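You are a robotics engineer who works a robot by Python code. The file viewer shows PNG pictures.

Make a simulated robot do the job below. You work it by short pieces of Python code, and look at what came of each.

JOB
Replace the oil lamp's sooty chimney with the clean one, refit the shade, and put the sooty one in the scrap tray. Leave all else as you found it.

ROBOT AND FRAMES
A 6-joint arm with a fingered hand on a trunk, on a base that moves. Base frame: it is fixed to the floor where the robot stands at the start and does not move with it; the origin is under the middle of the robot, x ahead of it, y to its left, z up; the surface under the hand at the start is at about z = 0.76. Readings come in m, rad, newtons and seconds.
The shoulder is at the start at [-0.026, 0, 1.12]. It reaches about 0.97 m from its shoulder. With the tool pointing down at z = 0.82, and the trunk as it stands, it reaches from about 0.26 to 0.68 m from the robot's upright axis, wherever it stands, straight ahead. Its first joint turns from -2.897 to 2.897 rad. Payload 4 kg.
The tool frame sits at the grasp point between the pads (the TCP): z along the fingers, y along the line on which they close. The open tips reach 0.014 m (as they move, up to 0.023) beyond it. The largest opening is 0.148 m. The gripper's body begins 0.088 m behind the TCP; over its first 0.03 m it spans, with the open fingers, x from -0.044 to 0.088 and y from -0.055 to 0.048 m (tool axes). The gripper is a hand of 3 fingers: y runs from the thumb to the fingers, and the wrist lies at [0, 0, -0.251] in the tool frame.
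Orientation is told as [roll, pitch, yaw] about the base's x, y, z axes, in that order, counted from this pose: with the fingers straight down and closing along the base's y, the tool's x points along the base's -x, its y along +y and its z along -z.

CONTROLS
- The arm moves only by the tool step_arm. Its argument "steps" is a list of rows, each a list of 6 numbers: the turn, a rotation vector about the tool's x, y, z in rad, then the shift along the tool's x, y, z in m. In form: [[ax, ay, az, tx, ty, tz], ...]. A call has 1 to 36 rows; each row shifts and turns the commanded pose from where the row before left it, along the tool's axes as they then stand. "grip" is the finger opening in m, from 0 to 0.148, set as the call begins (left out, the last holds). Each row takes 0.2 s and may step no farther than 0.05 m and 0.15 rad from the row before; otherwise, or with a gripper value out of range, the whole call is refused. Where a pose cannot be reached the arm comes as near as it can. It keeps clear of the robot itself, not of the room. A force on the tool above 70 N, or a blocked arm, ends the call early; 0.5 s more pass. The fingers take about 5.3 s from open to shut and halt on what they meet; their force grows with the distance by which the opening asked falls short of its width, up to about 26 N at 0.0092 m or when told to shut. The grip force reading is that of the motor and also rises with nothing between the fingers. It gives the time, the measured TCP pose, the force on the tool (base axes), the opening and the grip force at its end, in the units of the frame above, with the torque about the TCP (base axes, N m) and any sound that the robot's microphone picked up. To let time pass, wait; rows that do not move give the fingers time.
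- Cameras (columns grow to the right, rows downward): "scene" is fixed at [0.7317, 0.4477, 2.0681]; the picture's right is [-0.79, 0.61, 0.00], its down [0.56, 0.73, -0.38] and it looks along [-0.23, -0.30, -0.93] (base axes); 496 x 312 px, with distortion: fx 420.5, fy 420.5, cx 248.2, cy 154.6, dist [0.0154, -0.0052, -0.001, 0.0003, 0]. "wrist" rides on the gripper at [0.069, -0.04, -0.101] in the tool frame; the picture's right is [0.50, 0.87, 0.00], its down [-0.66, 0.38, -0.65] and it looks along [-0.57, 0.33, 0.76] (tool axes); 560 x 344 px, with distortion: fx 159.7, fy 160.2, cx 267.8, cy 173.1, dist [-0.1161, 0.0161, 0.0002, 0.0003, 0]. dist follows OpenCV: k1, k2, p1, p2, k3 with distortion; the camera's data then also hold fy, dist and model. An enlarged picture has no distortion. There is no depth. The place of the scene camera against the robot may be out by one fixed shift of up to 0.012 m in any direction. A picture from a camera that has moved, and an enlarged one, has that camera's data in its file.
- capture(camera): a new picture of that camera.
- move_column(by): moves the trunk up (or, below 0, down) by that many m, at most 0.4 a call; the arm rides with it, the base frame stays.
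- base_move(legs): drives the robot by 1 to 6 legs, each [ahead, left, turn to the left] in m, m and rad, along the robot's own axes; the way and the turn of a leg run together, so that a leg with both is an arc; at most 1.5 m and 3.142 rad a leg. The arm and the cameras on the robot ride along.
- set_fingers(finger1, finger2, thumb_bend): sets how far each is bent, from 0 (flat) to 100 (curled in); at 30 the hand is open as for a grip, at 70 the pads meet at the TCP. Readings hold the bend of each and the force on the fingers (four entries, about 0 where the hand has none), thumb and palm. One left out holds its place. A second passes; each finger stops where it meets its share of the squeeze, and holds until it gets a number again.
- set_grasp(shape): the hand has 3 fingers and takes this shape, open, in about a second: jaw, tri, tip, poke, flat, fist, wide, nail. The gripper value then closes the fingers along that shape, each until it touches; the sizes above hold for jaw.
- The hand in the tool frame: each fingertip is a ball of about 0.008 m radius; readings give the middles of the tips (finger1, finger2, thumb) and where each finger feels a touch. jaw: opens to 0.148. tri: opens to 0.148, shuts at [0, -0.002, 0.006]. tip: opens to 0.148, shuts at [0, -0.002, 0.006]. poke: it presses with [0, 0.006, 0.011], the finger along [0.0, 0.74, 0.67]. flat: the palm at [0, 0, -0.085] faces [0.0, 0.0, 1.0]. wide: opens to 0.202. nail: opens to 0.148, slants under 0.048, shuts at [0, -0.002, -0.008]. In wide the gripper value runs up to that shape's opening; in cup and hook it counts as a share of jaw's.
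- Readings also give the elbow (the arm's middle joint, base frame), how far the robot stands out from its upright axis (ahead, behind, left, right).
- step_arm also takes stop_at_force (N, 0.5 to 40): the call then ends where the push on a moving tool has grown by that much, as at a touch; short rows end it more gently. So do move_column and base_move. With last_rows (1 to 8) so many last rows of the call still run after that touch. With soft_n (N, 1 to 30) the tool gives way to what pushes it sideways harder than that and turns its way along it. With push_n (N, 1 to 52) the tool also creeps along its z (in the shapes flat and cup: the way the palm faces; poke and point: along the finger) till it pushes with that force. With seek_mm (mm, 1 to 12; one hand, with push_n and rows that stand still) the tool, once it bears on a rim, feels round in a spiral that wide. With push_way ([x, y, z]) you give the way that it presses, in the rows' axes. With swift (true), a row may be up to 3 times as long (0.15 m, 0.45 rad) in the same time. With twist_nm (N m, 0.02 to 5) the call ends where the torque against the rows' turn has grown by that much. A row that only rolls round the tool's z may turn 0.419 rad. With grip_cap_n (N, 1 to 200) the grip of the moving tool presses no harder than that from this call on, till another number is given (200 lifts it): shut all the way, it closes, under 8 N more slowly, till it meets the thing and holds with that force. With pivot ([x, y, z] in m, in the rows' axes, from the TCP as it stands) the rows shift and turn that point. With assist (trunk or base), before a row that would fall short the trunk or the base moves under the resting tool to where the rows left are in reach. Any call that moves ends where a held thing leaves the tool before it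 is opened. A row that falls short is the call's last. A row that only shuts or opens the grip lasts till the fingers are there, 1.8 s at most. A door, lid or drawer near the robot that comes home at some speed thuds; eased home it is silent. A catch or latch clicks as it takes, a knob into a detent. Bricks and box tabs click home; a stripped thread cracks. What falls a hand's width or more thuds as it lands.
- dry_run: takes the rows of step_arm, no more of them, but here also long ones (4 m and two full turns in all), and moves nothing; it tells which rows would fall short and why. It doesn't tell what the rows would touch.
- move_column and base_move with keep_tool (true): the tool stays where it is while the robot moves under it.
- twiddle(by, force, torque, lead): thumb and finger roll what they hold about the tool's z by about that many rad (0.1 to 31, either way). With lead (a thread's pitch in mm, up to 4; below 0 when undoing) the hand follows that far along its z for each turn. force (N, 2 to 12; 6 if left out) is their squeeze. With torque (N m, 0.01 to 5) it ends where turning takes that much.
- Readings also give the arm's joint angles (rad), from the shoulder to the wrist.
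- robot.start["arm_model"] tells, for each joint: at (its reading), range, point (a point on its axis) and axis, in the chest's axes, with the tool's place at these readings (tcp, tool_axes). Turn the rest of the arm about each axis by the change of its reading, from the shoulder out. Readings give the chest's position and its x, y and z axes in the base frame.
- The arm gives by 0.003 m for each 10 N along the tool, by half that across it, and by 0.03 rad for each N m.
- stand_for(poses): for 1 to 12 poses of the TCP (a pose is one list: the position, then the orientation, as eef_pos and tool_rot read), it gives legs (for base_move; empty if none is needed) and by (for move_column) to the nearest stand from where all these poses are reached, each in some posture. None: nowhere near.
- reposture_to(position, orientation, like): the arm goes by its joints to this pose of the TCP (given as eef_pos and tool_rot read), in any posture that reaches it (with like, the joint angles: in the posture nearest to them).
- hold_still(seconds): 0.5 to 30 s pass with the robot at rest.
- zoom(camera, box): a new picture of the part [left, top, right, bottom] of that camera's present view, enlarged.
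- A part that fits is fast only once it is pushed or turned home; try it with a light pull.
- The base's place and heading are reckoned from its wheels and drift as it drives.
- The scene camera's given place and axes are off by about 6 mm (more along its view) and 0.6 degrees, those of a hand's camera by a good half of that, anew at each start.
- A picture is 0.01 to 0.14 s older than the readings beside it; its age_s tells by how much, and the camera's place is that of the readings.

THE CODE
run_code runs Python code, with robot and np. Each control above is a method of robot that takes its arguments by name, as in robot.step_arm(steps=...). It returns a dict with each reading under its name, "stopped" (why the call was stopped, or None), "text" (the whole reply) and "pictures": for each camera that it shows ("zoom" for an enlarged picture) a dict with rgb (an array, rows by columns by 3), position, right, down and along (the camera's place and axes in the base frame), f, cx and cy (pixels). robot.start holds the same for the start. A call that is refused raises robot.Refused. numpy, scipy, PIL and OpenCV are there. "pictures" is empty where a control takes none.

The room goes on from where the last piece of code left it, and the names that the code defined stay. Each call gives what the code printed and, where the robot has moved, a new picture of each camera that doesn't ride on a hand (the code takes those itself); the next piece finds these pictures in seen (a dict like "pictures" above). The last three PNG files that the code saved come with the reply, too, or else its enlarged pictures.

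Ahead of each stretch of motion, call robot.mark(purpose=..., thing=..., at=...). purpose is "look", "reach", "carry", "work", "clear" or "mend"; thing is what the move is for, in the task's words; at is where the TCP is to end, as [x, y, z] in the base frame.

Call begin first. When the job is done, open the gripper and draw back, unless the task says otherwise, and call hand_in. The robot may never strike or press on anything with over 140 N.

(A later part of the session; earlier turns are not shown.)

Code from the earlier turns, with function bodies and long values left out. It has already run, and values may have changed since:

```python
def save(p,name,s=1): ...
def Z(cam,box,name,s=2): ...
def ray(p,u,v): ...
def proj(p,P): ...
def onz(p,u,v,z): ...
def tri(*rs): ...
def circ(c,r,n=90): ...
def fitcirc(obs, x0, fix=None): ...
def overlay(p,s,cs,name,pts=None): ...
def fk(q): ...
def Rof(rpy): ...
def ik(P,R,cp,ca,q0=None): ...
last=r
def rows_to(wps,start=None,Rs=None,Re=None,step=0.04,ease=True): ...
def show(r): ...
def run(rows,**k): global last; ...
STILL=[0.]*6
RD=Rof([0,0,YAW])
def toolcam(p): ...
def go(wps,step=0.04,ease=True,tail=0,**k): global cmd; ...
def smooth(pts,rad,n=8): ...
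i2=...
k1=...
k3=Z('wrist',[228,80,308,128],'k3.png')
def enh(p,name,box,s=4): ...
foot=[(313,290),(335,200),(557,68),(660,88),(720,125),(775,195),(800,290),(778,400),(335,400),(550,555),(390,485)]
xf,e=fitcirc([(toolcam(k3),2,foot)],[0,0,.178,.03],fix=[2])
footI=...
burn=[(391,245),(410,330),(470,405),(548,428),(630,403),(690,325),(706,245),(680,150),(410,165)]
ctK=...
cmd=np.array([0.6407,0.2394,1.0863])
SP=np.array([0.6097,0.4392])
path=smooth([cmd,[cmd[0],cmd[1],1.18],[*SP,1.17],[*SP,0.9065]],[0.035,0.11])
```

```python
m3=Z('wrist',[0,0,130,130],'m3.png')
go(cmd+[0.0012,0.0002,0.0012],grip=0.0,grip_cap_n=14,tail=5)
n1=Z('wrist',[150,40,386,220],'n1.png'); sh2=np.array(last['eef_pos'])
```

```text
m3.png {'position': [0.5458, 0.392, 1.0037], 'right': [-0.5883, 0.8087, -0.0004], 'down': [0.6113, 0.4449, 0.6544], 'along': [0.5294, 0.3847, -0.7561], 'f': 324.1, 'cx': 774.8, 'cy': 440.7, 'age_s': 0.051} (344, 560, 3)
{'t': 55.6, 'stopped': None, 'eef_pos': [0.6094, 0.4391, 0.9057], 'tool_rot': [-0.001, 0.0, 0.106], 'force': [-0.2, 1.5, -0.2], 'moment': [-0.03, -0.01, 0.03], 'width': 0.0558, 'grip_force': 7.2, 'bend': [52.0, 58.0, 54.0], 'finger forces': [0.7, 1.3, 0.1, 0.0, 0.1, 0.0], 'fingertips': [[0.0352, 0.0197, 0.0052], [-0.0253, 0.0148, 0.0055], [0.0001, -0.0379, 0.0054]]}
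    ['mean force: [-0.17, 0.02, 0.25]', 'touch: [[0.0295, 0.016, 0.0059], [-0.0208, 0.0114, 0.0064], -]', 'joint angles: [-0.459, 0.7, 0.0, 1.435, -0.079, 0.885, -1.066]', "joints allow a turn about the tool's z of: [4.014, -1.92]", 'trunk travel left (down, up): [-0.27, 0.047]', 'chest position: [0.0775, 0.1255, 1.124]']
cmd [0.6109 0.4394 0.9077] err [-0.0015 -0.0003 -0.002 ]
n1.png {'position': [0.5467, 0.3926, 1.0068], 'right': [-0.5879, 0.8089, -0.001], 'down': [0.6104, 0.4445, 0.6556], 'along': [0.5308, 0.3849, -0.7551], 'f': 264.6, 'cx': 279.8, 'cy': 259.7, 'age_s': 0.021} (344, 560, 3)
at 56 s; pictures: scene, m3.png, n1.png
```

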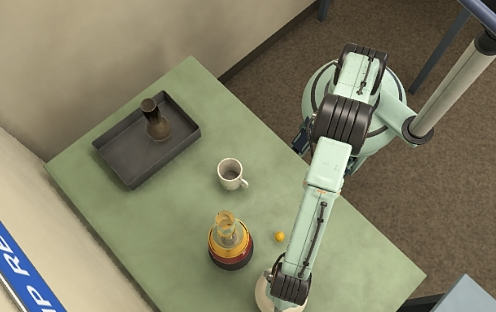

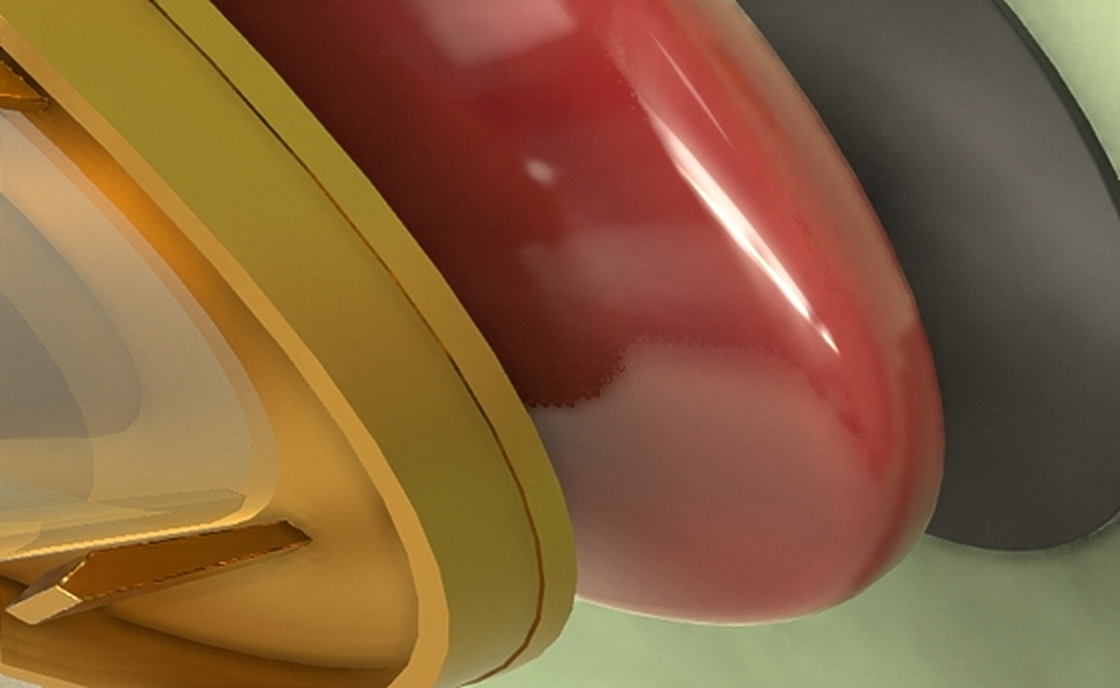

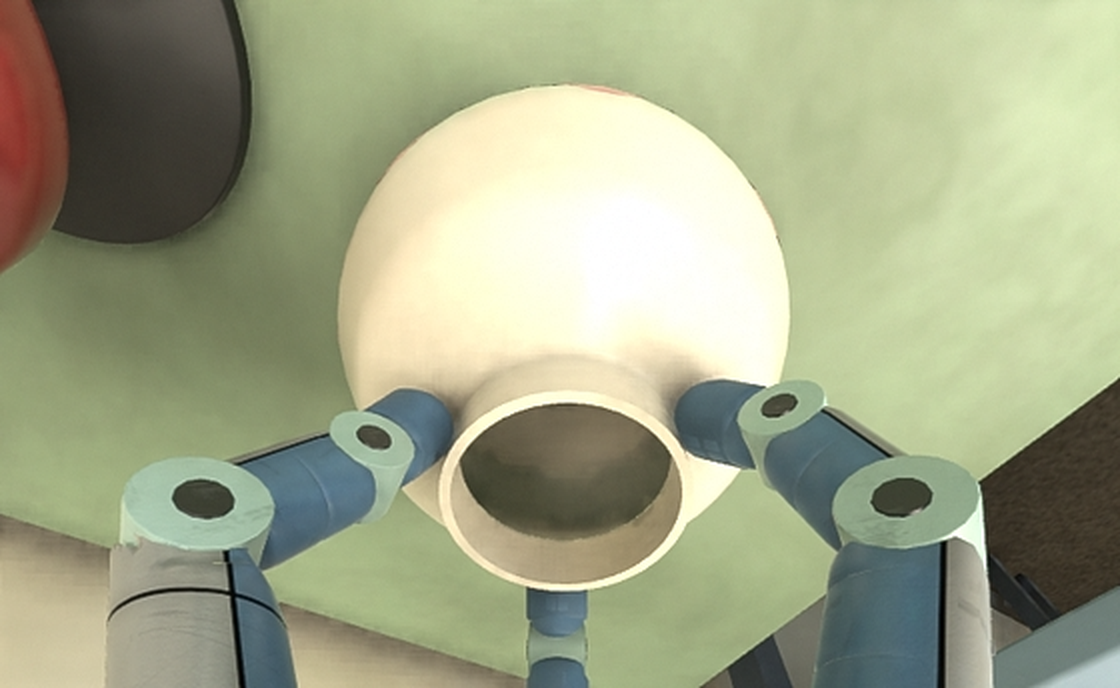

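```python
r=run([STILL]); sh2=np.array(r['eef_pos'])
n1=Z('wrist',[150,40,386,220],'n1.png')
cmd=np.array([0.6098,0.4392,0.9060])
LS=np.array([0.6404,0.2412])
if r['grip_force']>11:
    robot.mark(purpose='carry',thing='lamp shade',at=[*LS,1.057])
    path=smooth([cmd,[cmd[0],cmd[1],1.31],[*LS,1.31],[*LS,1.152]],[0.09,0.025])
    go(path,step=0.028,tail=2)
    n2=Z('wrist',[150,40,386,220],'n2.png')
    n3=Z('wrist',[208,120,328,205],'n3.png')
    ns=Z('scene',[185,195,275,275],'ns.png',2.5)
```

```text
{'t': 56.0, 'stopped': None, 'eef_pos': [0.6093, 0.439, 0.9056], 'tool_rot': [-0.001, 0.0, 0.107], 'force': [1.2, 0.3, 0.4], 'moment': [0.06, 0.02, 0.0], 'width': 0.0531, 'grip_force': 13.6, 'bend': [53.0, 59.0, 55.0], 'finger forces': [12.9, 12.1, 0.0, 0.1, 11.3, 0.1], 'fingertips': [[0.0325, 0.0205, 0.0058], [-0.025, 0.0147, 0.0057], [-0.0001, -0.0341, 0.0063]]}
    ['mean force: [0.02, 0.39, 0.24]', 'touch: [[0.0315, 0.0161, 0.0075], [-0.0225, 0.012, 0.008], [0.001, -0.0287, 0.0064]]', 'joint angles: [-0.457, 0.7, 0.0, 1.435, -0.079, 0.883, -1.068]', "joints allow a turn about the tool's z of: [4.014, -1.92]", 'trunk travel left (down, up): [-0.27, 0.047]', 'chest position: [0.0775, 0.1255, 1.124]']
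n1.png {'position': [0.5467, 0.3924, 1.0066], 'right': [-0.5886, 0.8083, -0.0004], 'down': [0.6102, 0.4447, 0.6556], 'along': [0.5302, 0.3856, -0.7551], 'f': 264.6, 'cx': 279.8, 'cy': 259.7, 'age_s': 0.039} (344, 560, 3)
{'t': 62.0, 'stopped': None, 'eef_pos': [0.6421, 0.2407, 1.1521], 'tool_rot': [-0.001, 0.0, 0.106], 'force': [0.1, 0.3, -1.9], 'moment': [0.01, 0.0, -0.02], 'width': 0.0533, 'grip_force': 14.3, 'bend': [53.0, 59.0, 55.0], 'finger forces': [13.1, 12.4, 0.0, 0.1, 11.5, 0.0], 'fingertips': [[0.0325, 0.0205, 0.0058], [-0.0252, 0.0149, 0.0056], [-0.0001, -0.0341, 0.0063]]}
    ['mean force: [-0.19, -0.12, -3.29]', 'touch: [[0.0302, 0.0178, 0.0068], [-0.0209, 0.0122, 0.0065], [0.0009, -0.029, 0.0066]]', 'joint angles: [-0.113, 0.321, 0.0, 1.326, -0.016, 1.356, -1.456]', "joints allow a turn about the tool's z of: [4.363, -1.396]", 'trunk travel left (down, up): [-0.27, 0.047]', 'chest position: [0.0776, 0.1254, 1.124]']
cmd [0.6404 0.2412 1.152 ] err [ 0.0017 -0.0005  0.0001]
n2.png {'position': [0.578, 0.1945, 1.2527], 'right': [-0.5878, 0.8089, -0.0], 'down': [0.6119, 0.4447, 0.6541], 'along': [0.5291, 0.3845, -0.7564], 'f': 264.6, 'cx': 279.8, 'cy': 259.7, 'age_s': 0.051} (344, 560, 3)
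n3.png {'position': [0.578, 0.1945, 1.2527], 'right': [-0.5878, 0.8089, -0.0], 'down': [0.6119, 0.4447, 0.6541], 'along': [0.5291, 0.3845, -0.7564], 'f': 630.7, 'cx': 279.2, 'cy': 215.3, 'age_s': 0.051} (344, 560, 3)
ns.png {'position': [0.7317, 0.4477, 2.0681], 'right': [-0.7931, 0.6091, 0.0], 'down': [0.5644, 0.7349, -0.3761], 'along': [-0.2291, -0.2983, -0.9266], 'f': 1639.7, 'cx': 318.8, 'cy': -157.8, 'age_s': 0.023} (312, 496, 3)
at 62 s; pictures: scene, n2.png, n3.png, ns.png
```

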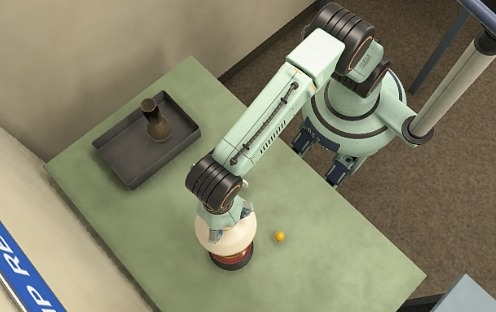

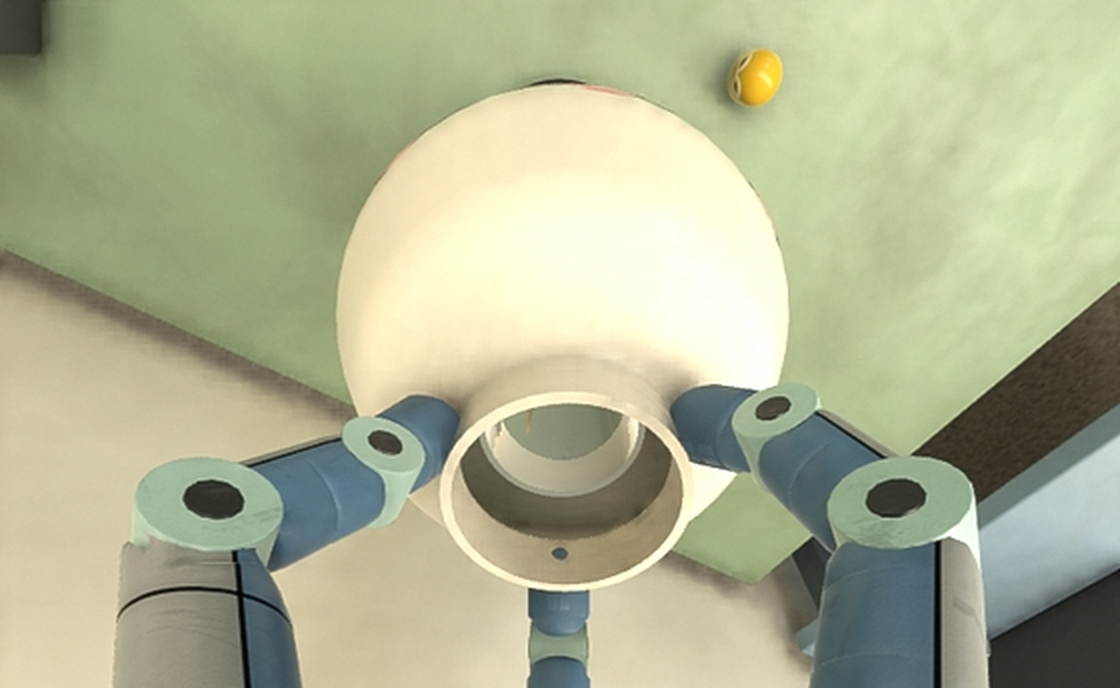

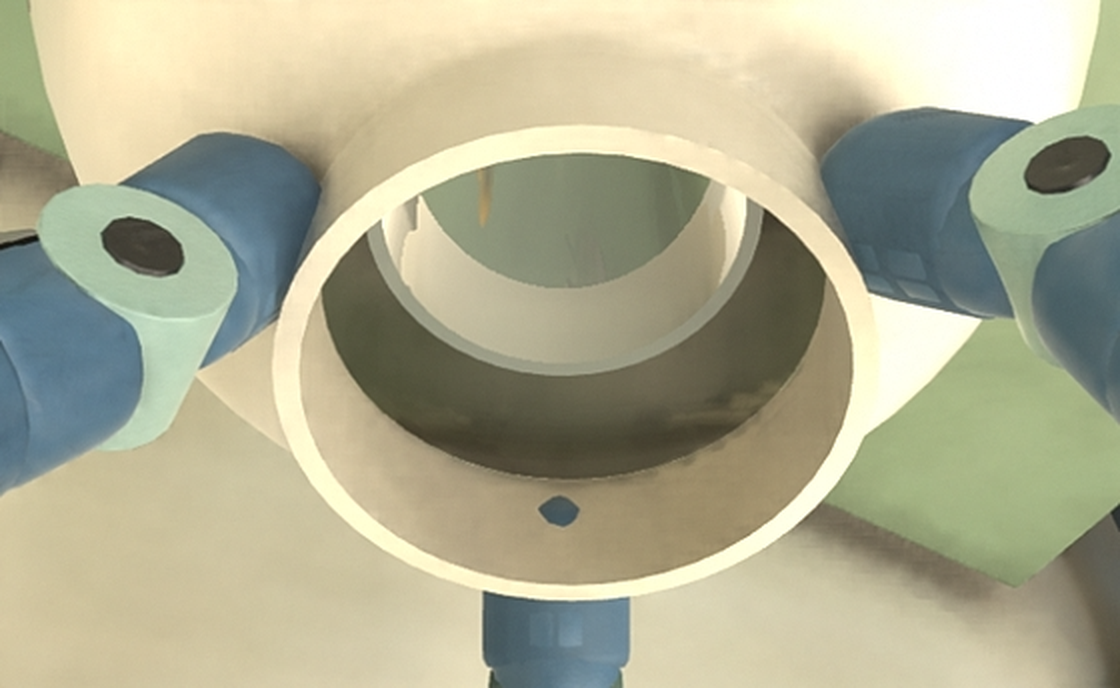

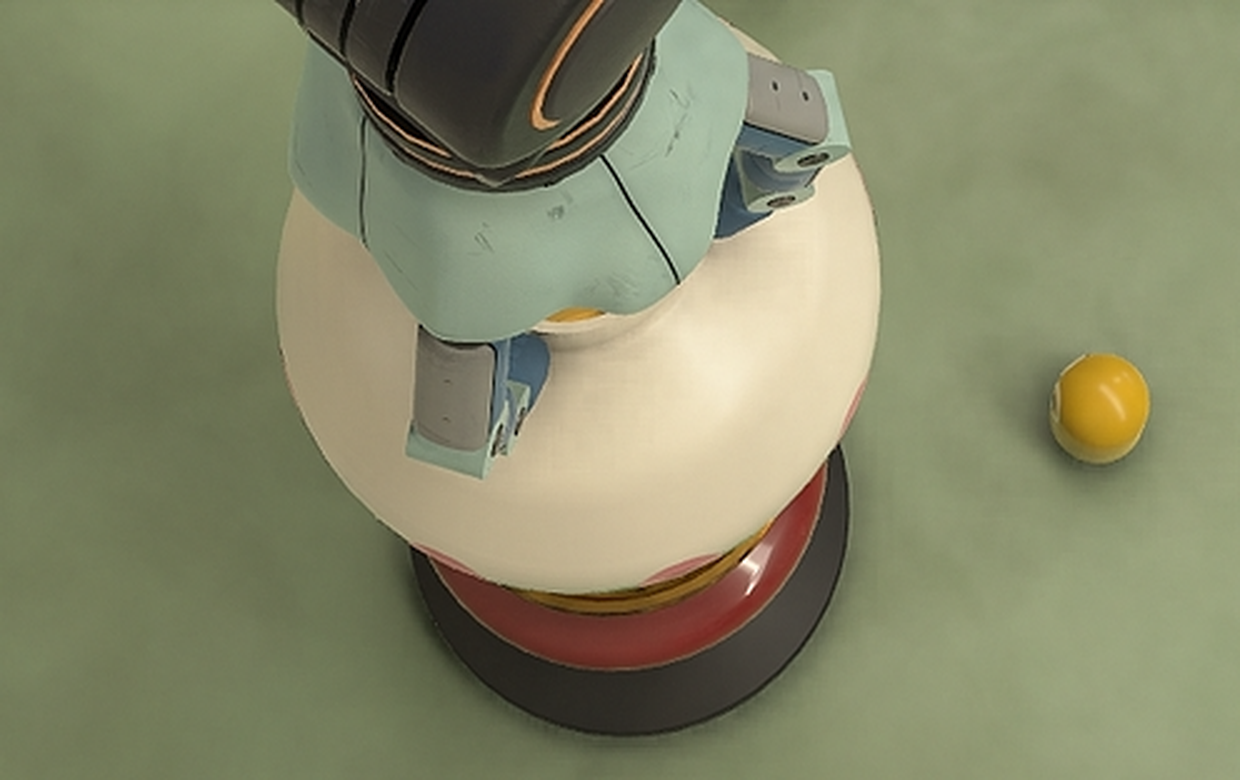

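```python
nk=[(272,365),(290,290),(340,215),(420,158),(500,132),(578,124),(660,134),(740,163),(810,215),(860,290),(879,365),(860,445),(800,525),(700,583),(575,601),(460,585),(360,530),(292,450)]
ch=[(368,235),(385,280),(425,325),(490,364),(565,376),(640,362),(705,320),(745,268),(762,212)]
xn,e=fitcirc([(toolcam(n3),2,nk)],[0,0,-.003,.0296],fix=[3]); print(xn,e)
xc,e=fitcirc([(toolcam(n3),2,ch)],[0,0,.028,.0238],fix=[3]); print(xc,e)
xc2,e=fitcirc([(toolcam(n3),2,ch)],[0,0,.0282,.0238],fix=[2]); print(xc2,e)
print(RD@np.r_[(xc-xn)[:2],0],RD@np.r_[(xc2-xn)[:2],0])
```

```text
[ 0.0014  0.0009 -0.0047  0.0296] 0.9560830777279976
[-0.      0.0004  0.0309  0.0238] 0.5192189067491242
[ 0.0014 -0.0004  0.0282  0.0233] 0.5192189067491213
[ 0.0015 -0.0003  0.    ] [ 0.0002 -0.0013  0.    ]
at 62 s; pictures: none, as the robot has not moved
```

```python
xy=cmd[:2]+[0.0002,-0.0008]
go([[*xy,1.142],[*xy,1.047]],step=0.005,ease=False,stop_at_force=3.5)
p1=Z('wrist',[150,110,386,290],'p1.png')
ps=Z('scene',[185,195,275,275],'ps.png',2.5)
```

```text
{'t': 66.9, 'stopped': "stopped in row 22: the force on the tool changed by as much as was asked; the commanded pose now lies on the row's line, as far along as the tool got", 'eef_pos': [0.6418, 0.2403, 1.0558], 'tool_rot': [-0.001, 0.0, 0.106], 'force': [0.2, -0.3, -2.1], 'moment': [0.03, -0.06, -0.02], 'width': 0.0533, 'grip_force': 13.9, 'bend': [53.0, 59.0, 55.0], 'finger forces': [13.8, 12.8, 0.0, 0.1, 11.2, 0.1], 'fingertips': [[0.0343, 0.0186, 0.0063], [-0.0236, 0.0154, 0.0068], [-0.0003, -0.0347, 0.0059]]}
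    ['touch: [[0.0291, 0.0167, 0.0067], [-0.0211, 0.0118, 0.0072], [0.0008, -0.0291, 0.0061]]', 'joint angles: [-0.11, 0.382, 0.0, 1.511, -0.016, 1.11, -1.456]', "joints allow a turn about the tool's z of: [4.363, -1.571]", 'trunk travel left (down, up): [-0.27, 0.047]', 'chest position: [0.0775, 0.1254, 1.1239]', "stopped in row 22: the force on the tool changed by as much as was asked; the commanded pose now lies on the row's line, as far along as the tool got"]
STOPPED stopped in row 22: the force on the tool changed by as much as was asked; the commanded pose now lies on the row's line, as far along as the tool got
cmd [0.6418 0.2403 1.0558] err [0. 0. 0.]
p1.png {'position': [0.578, 0.1934, 1.1553], 'right': [-0.5893, 0.808, -0.001], 'down': [0.6088, 0.4448, 0.657], 'along': [0.5312, 0.3865, -0.7539], 'f': 270.0, 'cx': 279.8, 'cy': 116.4, 'age_s': 0.037} (344, 560, 3)
ps.png {'position': [0.7317, 0.4477, 2.0681], 'right': [-0.7931, 0.6091, 0.0], 'down': [0.5644, 0.7349, -0.3761], 'along': [-0.2291, -0.2983, -0.9266], 'f': 1639.7, 'cx': 318.8, 'cy': -157.8, 'age_s': 0.042} (312, 496, 3)
at 67 s; pictures: scene, p1.png, ps.png
```

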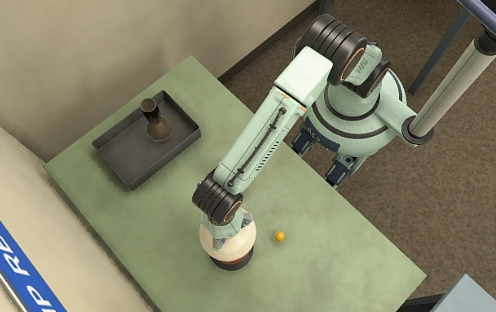

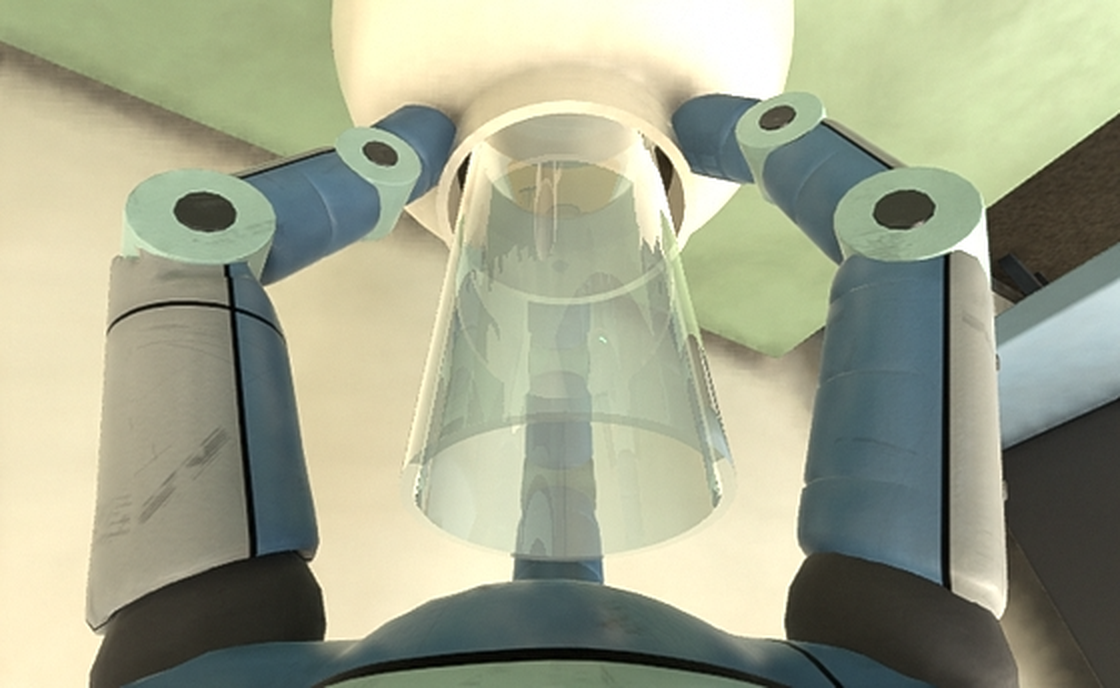

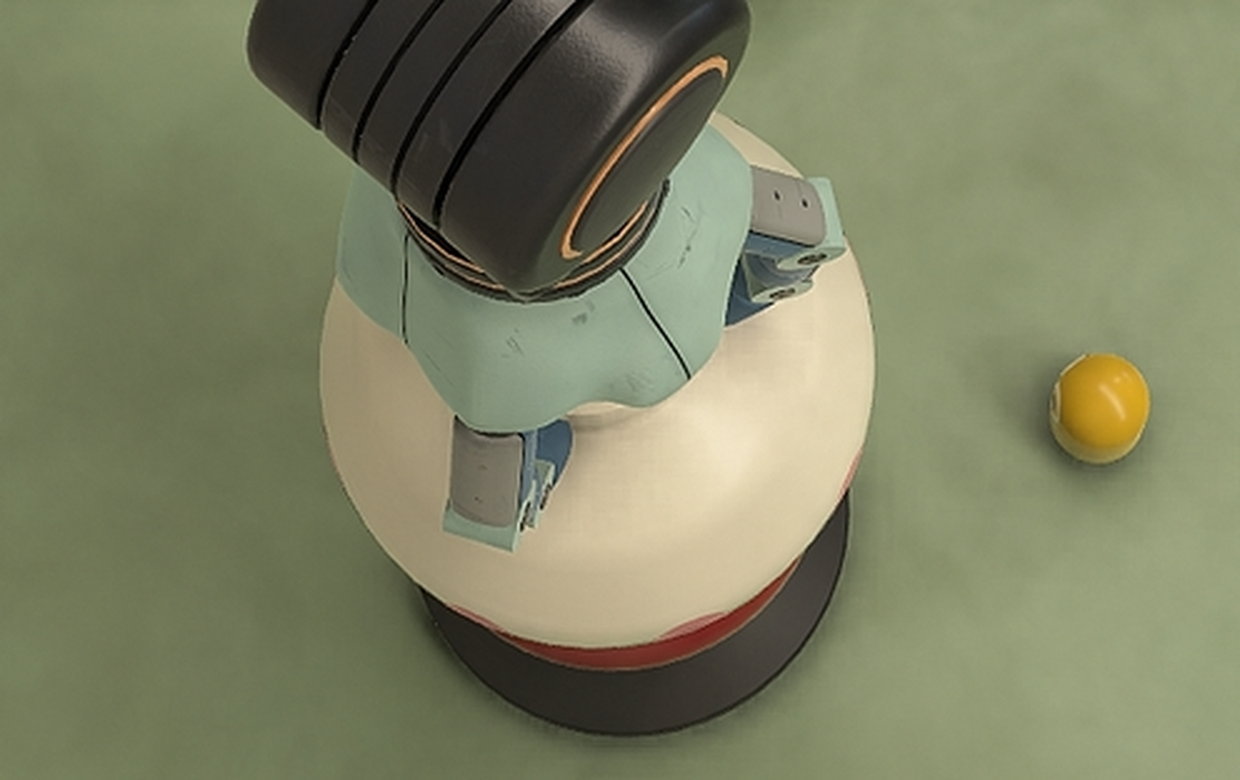

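```python
robot.mark(purpose='clear',thing='lamp shade',at=[0.51,0.08,1.19])
run([STILL],grip=0.082)
path=smooth([cmd,[cmd[0],cmd[1],1.19],[0.51,0.08,1.19]],[0.04])
go(path,step=0.035,grip=0.148)
q1=Z('wrist',[240,115,400,260],'q1.png')
qs=Z('scene',[185,195,275,275],'qs.png',2.5)
sE=robot.capture(camera='scene')['pictures']['scene']; save(sE,'sE.png',3)
```

```text
{'t': 68.1, 'stopped': None, 'eef_pos': [0.6418, 0.2403, 1.0558], 'tool_rot': [-0.001, 0.0, 0.106], 'force': [-0.4, 0.3, 0.1], 'moment': [-0.03, 0.01, 0.0], 'width': 0.0828, 'grip_force': 0.1, 'bend': [47.0, 48.0, 48.0], 'finger forces': [0.0, 0.0, 0.0, 0.0, 0.0, 0.0], 'fingertips': [[0.0428, 0.0251, 0.0061], [-0.0416, 0.0251, 0.0057], [0.0003, -0.048, 0.0064]]}
    ['mean force: [-0.12, 0.12, -0.57]', 'joint angles: [-0.11, 0.384, 0.0, 1.51, -0.017, 1.11, -1.454]', "joints allow a turn about the tool's z of: [4.363, -1.571]", 'trunk travel left (down, up): [-0.27, 0.047]', 'chest position: [0.0775, 0.1254, 1.124]']
{'t': 70.8, 'stopped': None, 'eef_pos': [0.5108, 0.0812, 1.188], 'tool_rot': [0.001, -0.002, 0.106], 'force': [-0.5, 1.0, -0.2], 'moment': [0.0, -0.02, 0.01], 'width': 0.1468, 'grip_force': 0.1, 'bend': [30.0, 30.0, 31.0], 'finger forces': [0.0, 0.0, 0.0, 0.0, 0.0, 0.0], 'fingertips': [[0.0703, 0.0412, 0.0061], [-0.0707, 0.0413, 0.0066], [-0.0006, -0.0819, 0.0047]]}
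    ['joint angles: [0.25, -0.073, 0.0, 1.768, 0.037, 1.311, -1.829]', "joints allow a turn about the tool's z of: [4.712, -1.047]", 'trunk travel left (down, up): [-0.27, 0.047]', 'chest position: [0.0775, 0.1254, 1.124]']
cmd [0.51 0.08 1.19] err [ 0.0008  0.0012 -0.002 ]
q1.png {'position': [0.4462, 0.0353, 1.2895], 'right': [-0.587, 0.8096, -0.0003], 'down': [0.6108, 0.4431, 0.6561], 'along': [0.5313, 0.385, -0.7547], 'f': 337.1, 'cx': 151.8, 'cy': 135.9, 'age_s': 0.051} (344, 560, 3)
qs.png {'position': [0.7317, 0.4477, 2.0681], 'right': [-0.7931, 0.6091, 0.0], 'down': [0.5644, 0.7349, -0.3761], 'along': [-0.2291, -0.2983, -0.9266], 'f': 1639.7, 'cx': 318.8, 'cy': -157.8, 'age_s': 0.023} (312, 496, 3)
at 71 s; pictures: scene, q1.png, qs.png, sE.png
```

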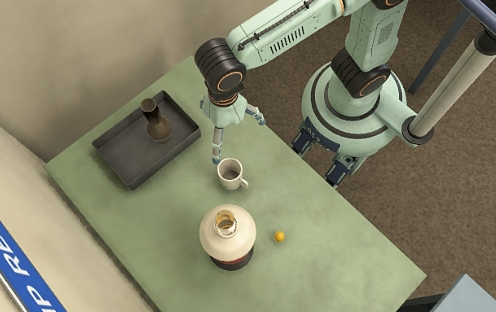

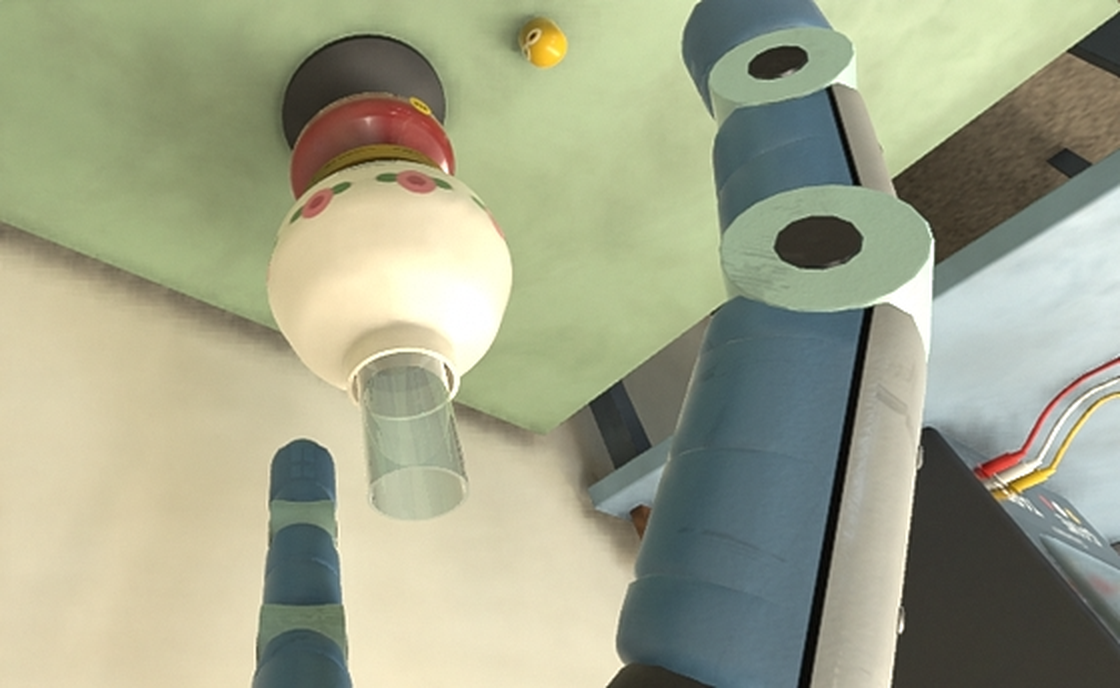

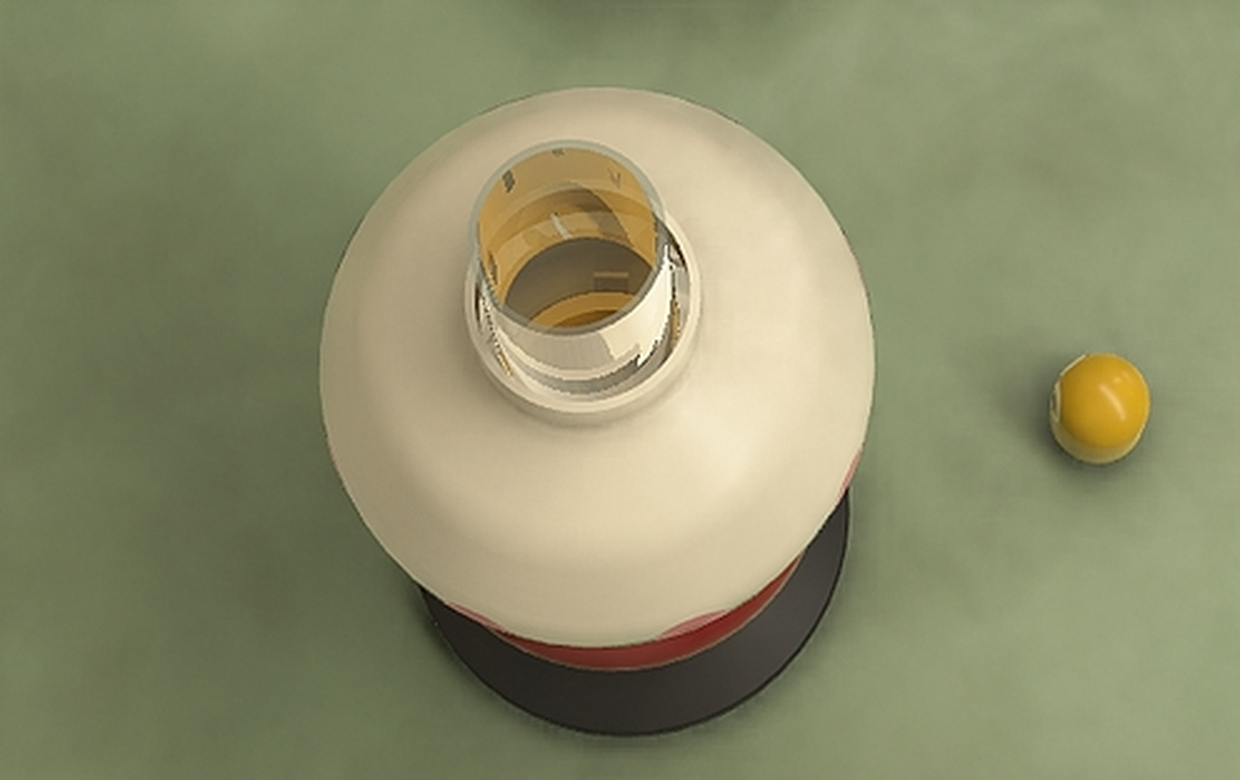

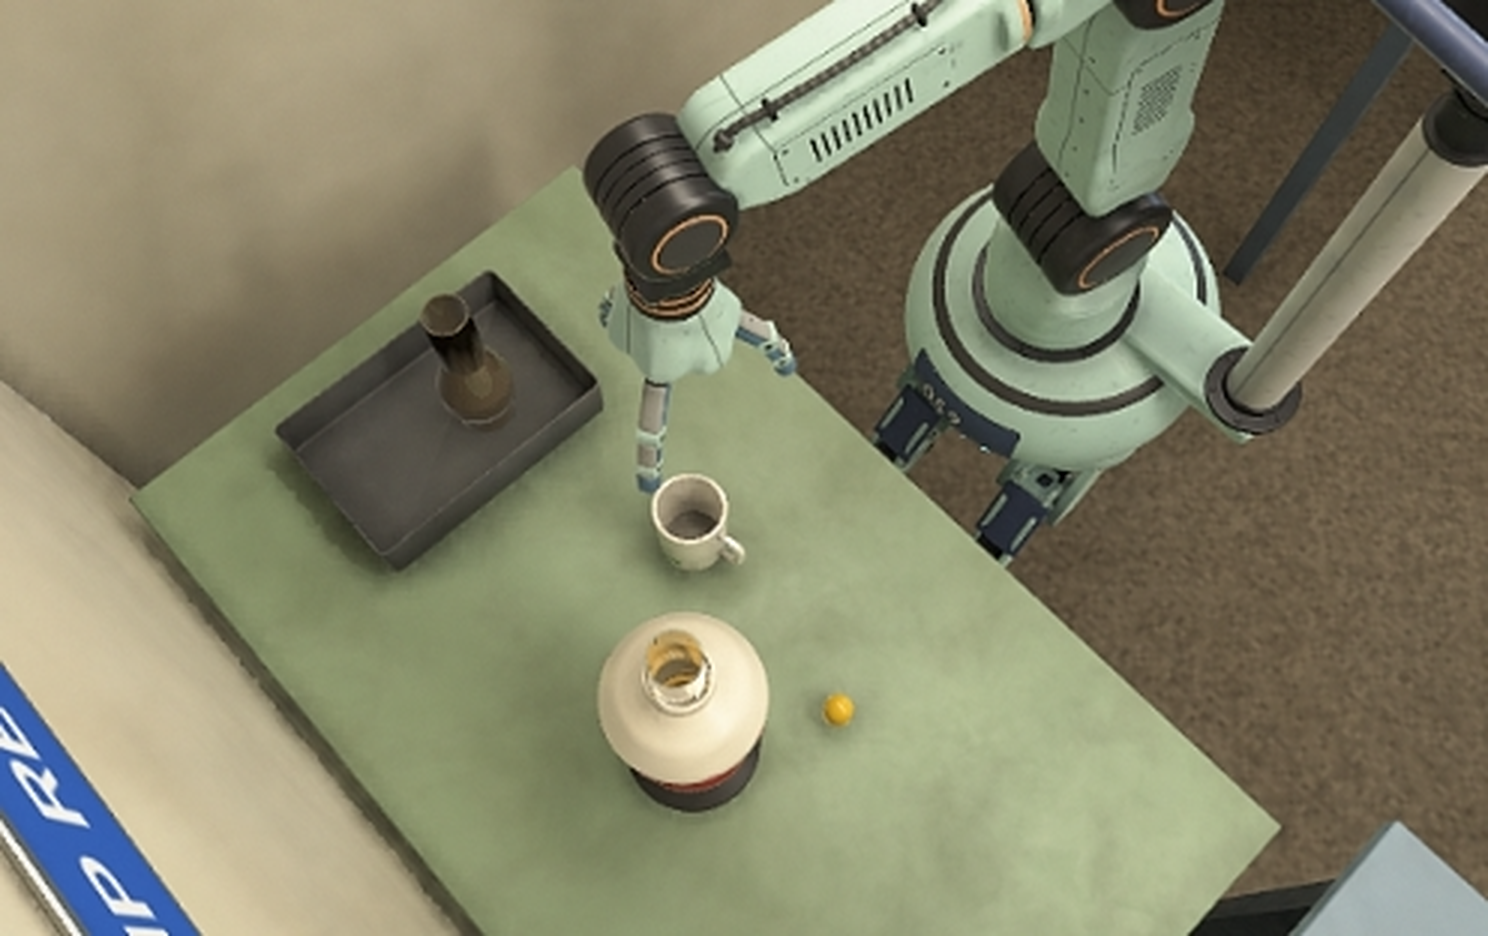

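Request:
hand_in()

```text
Handed in.
```

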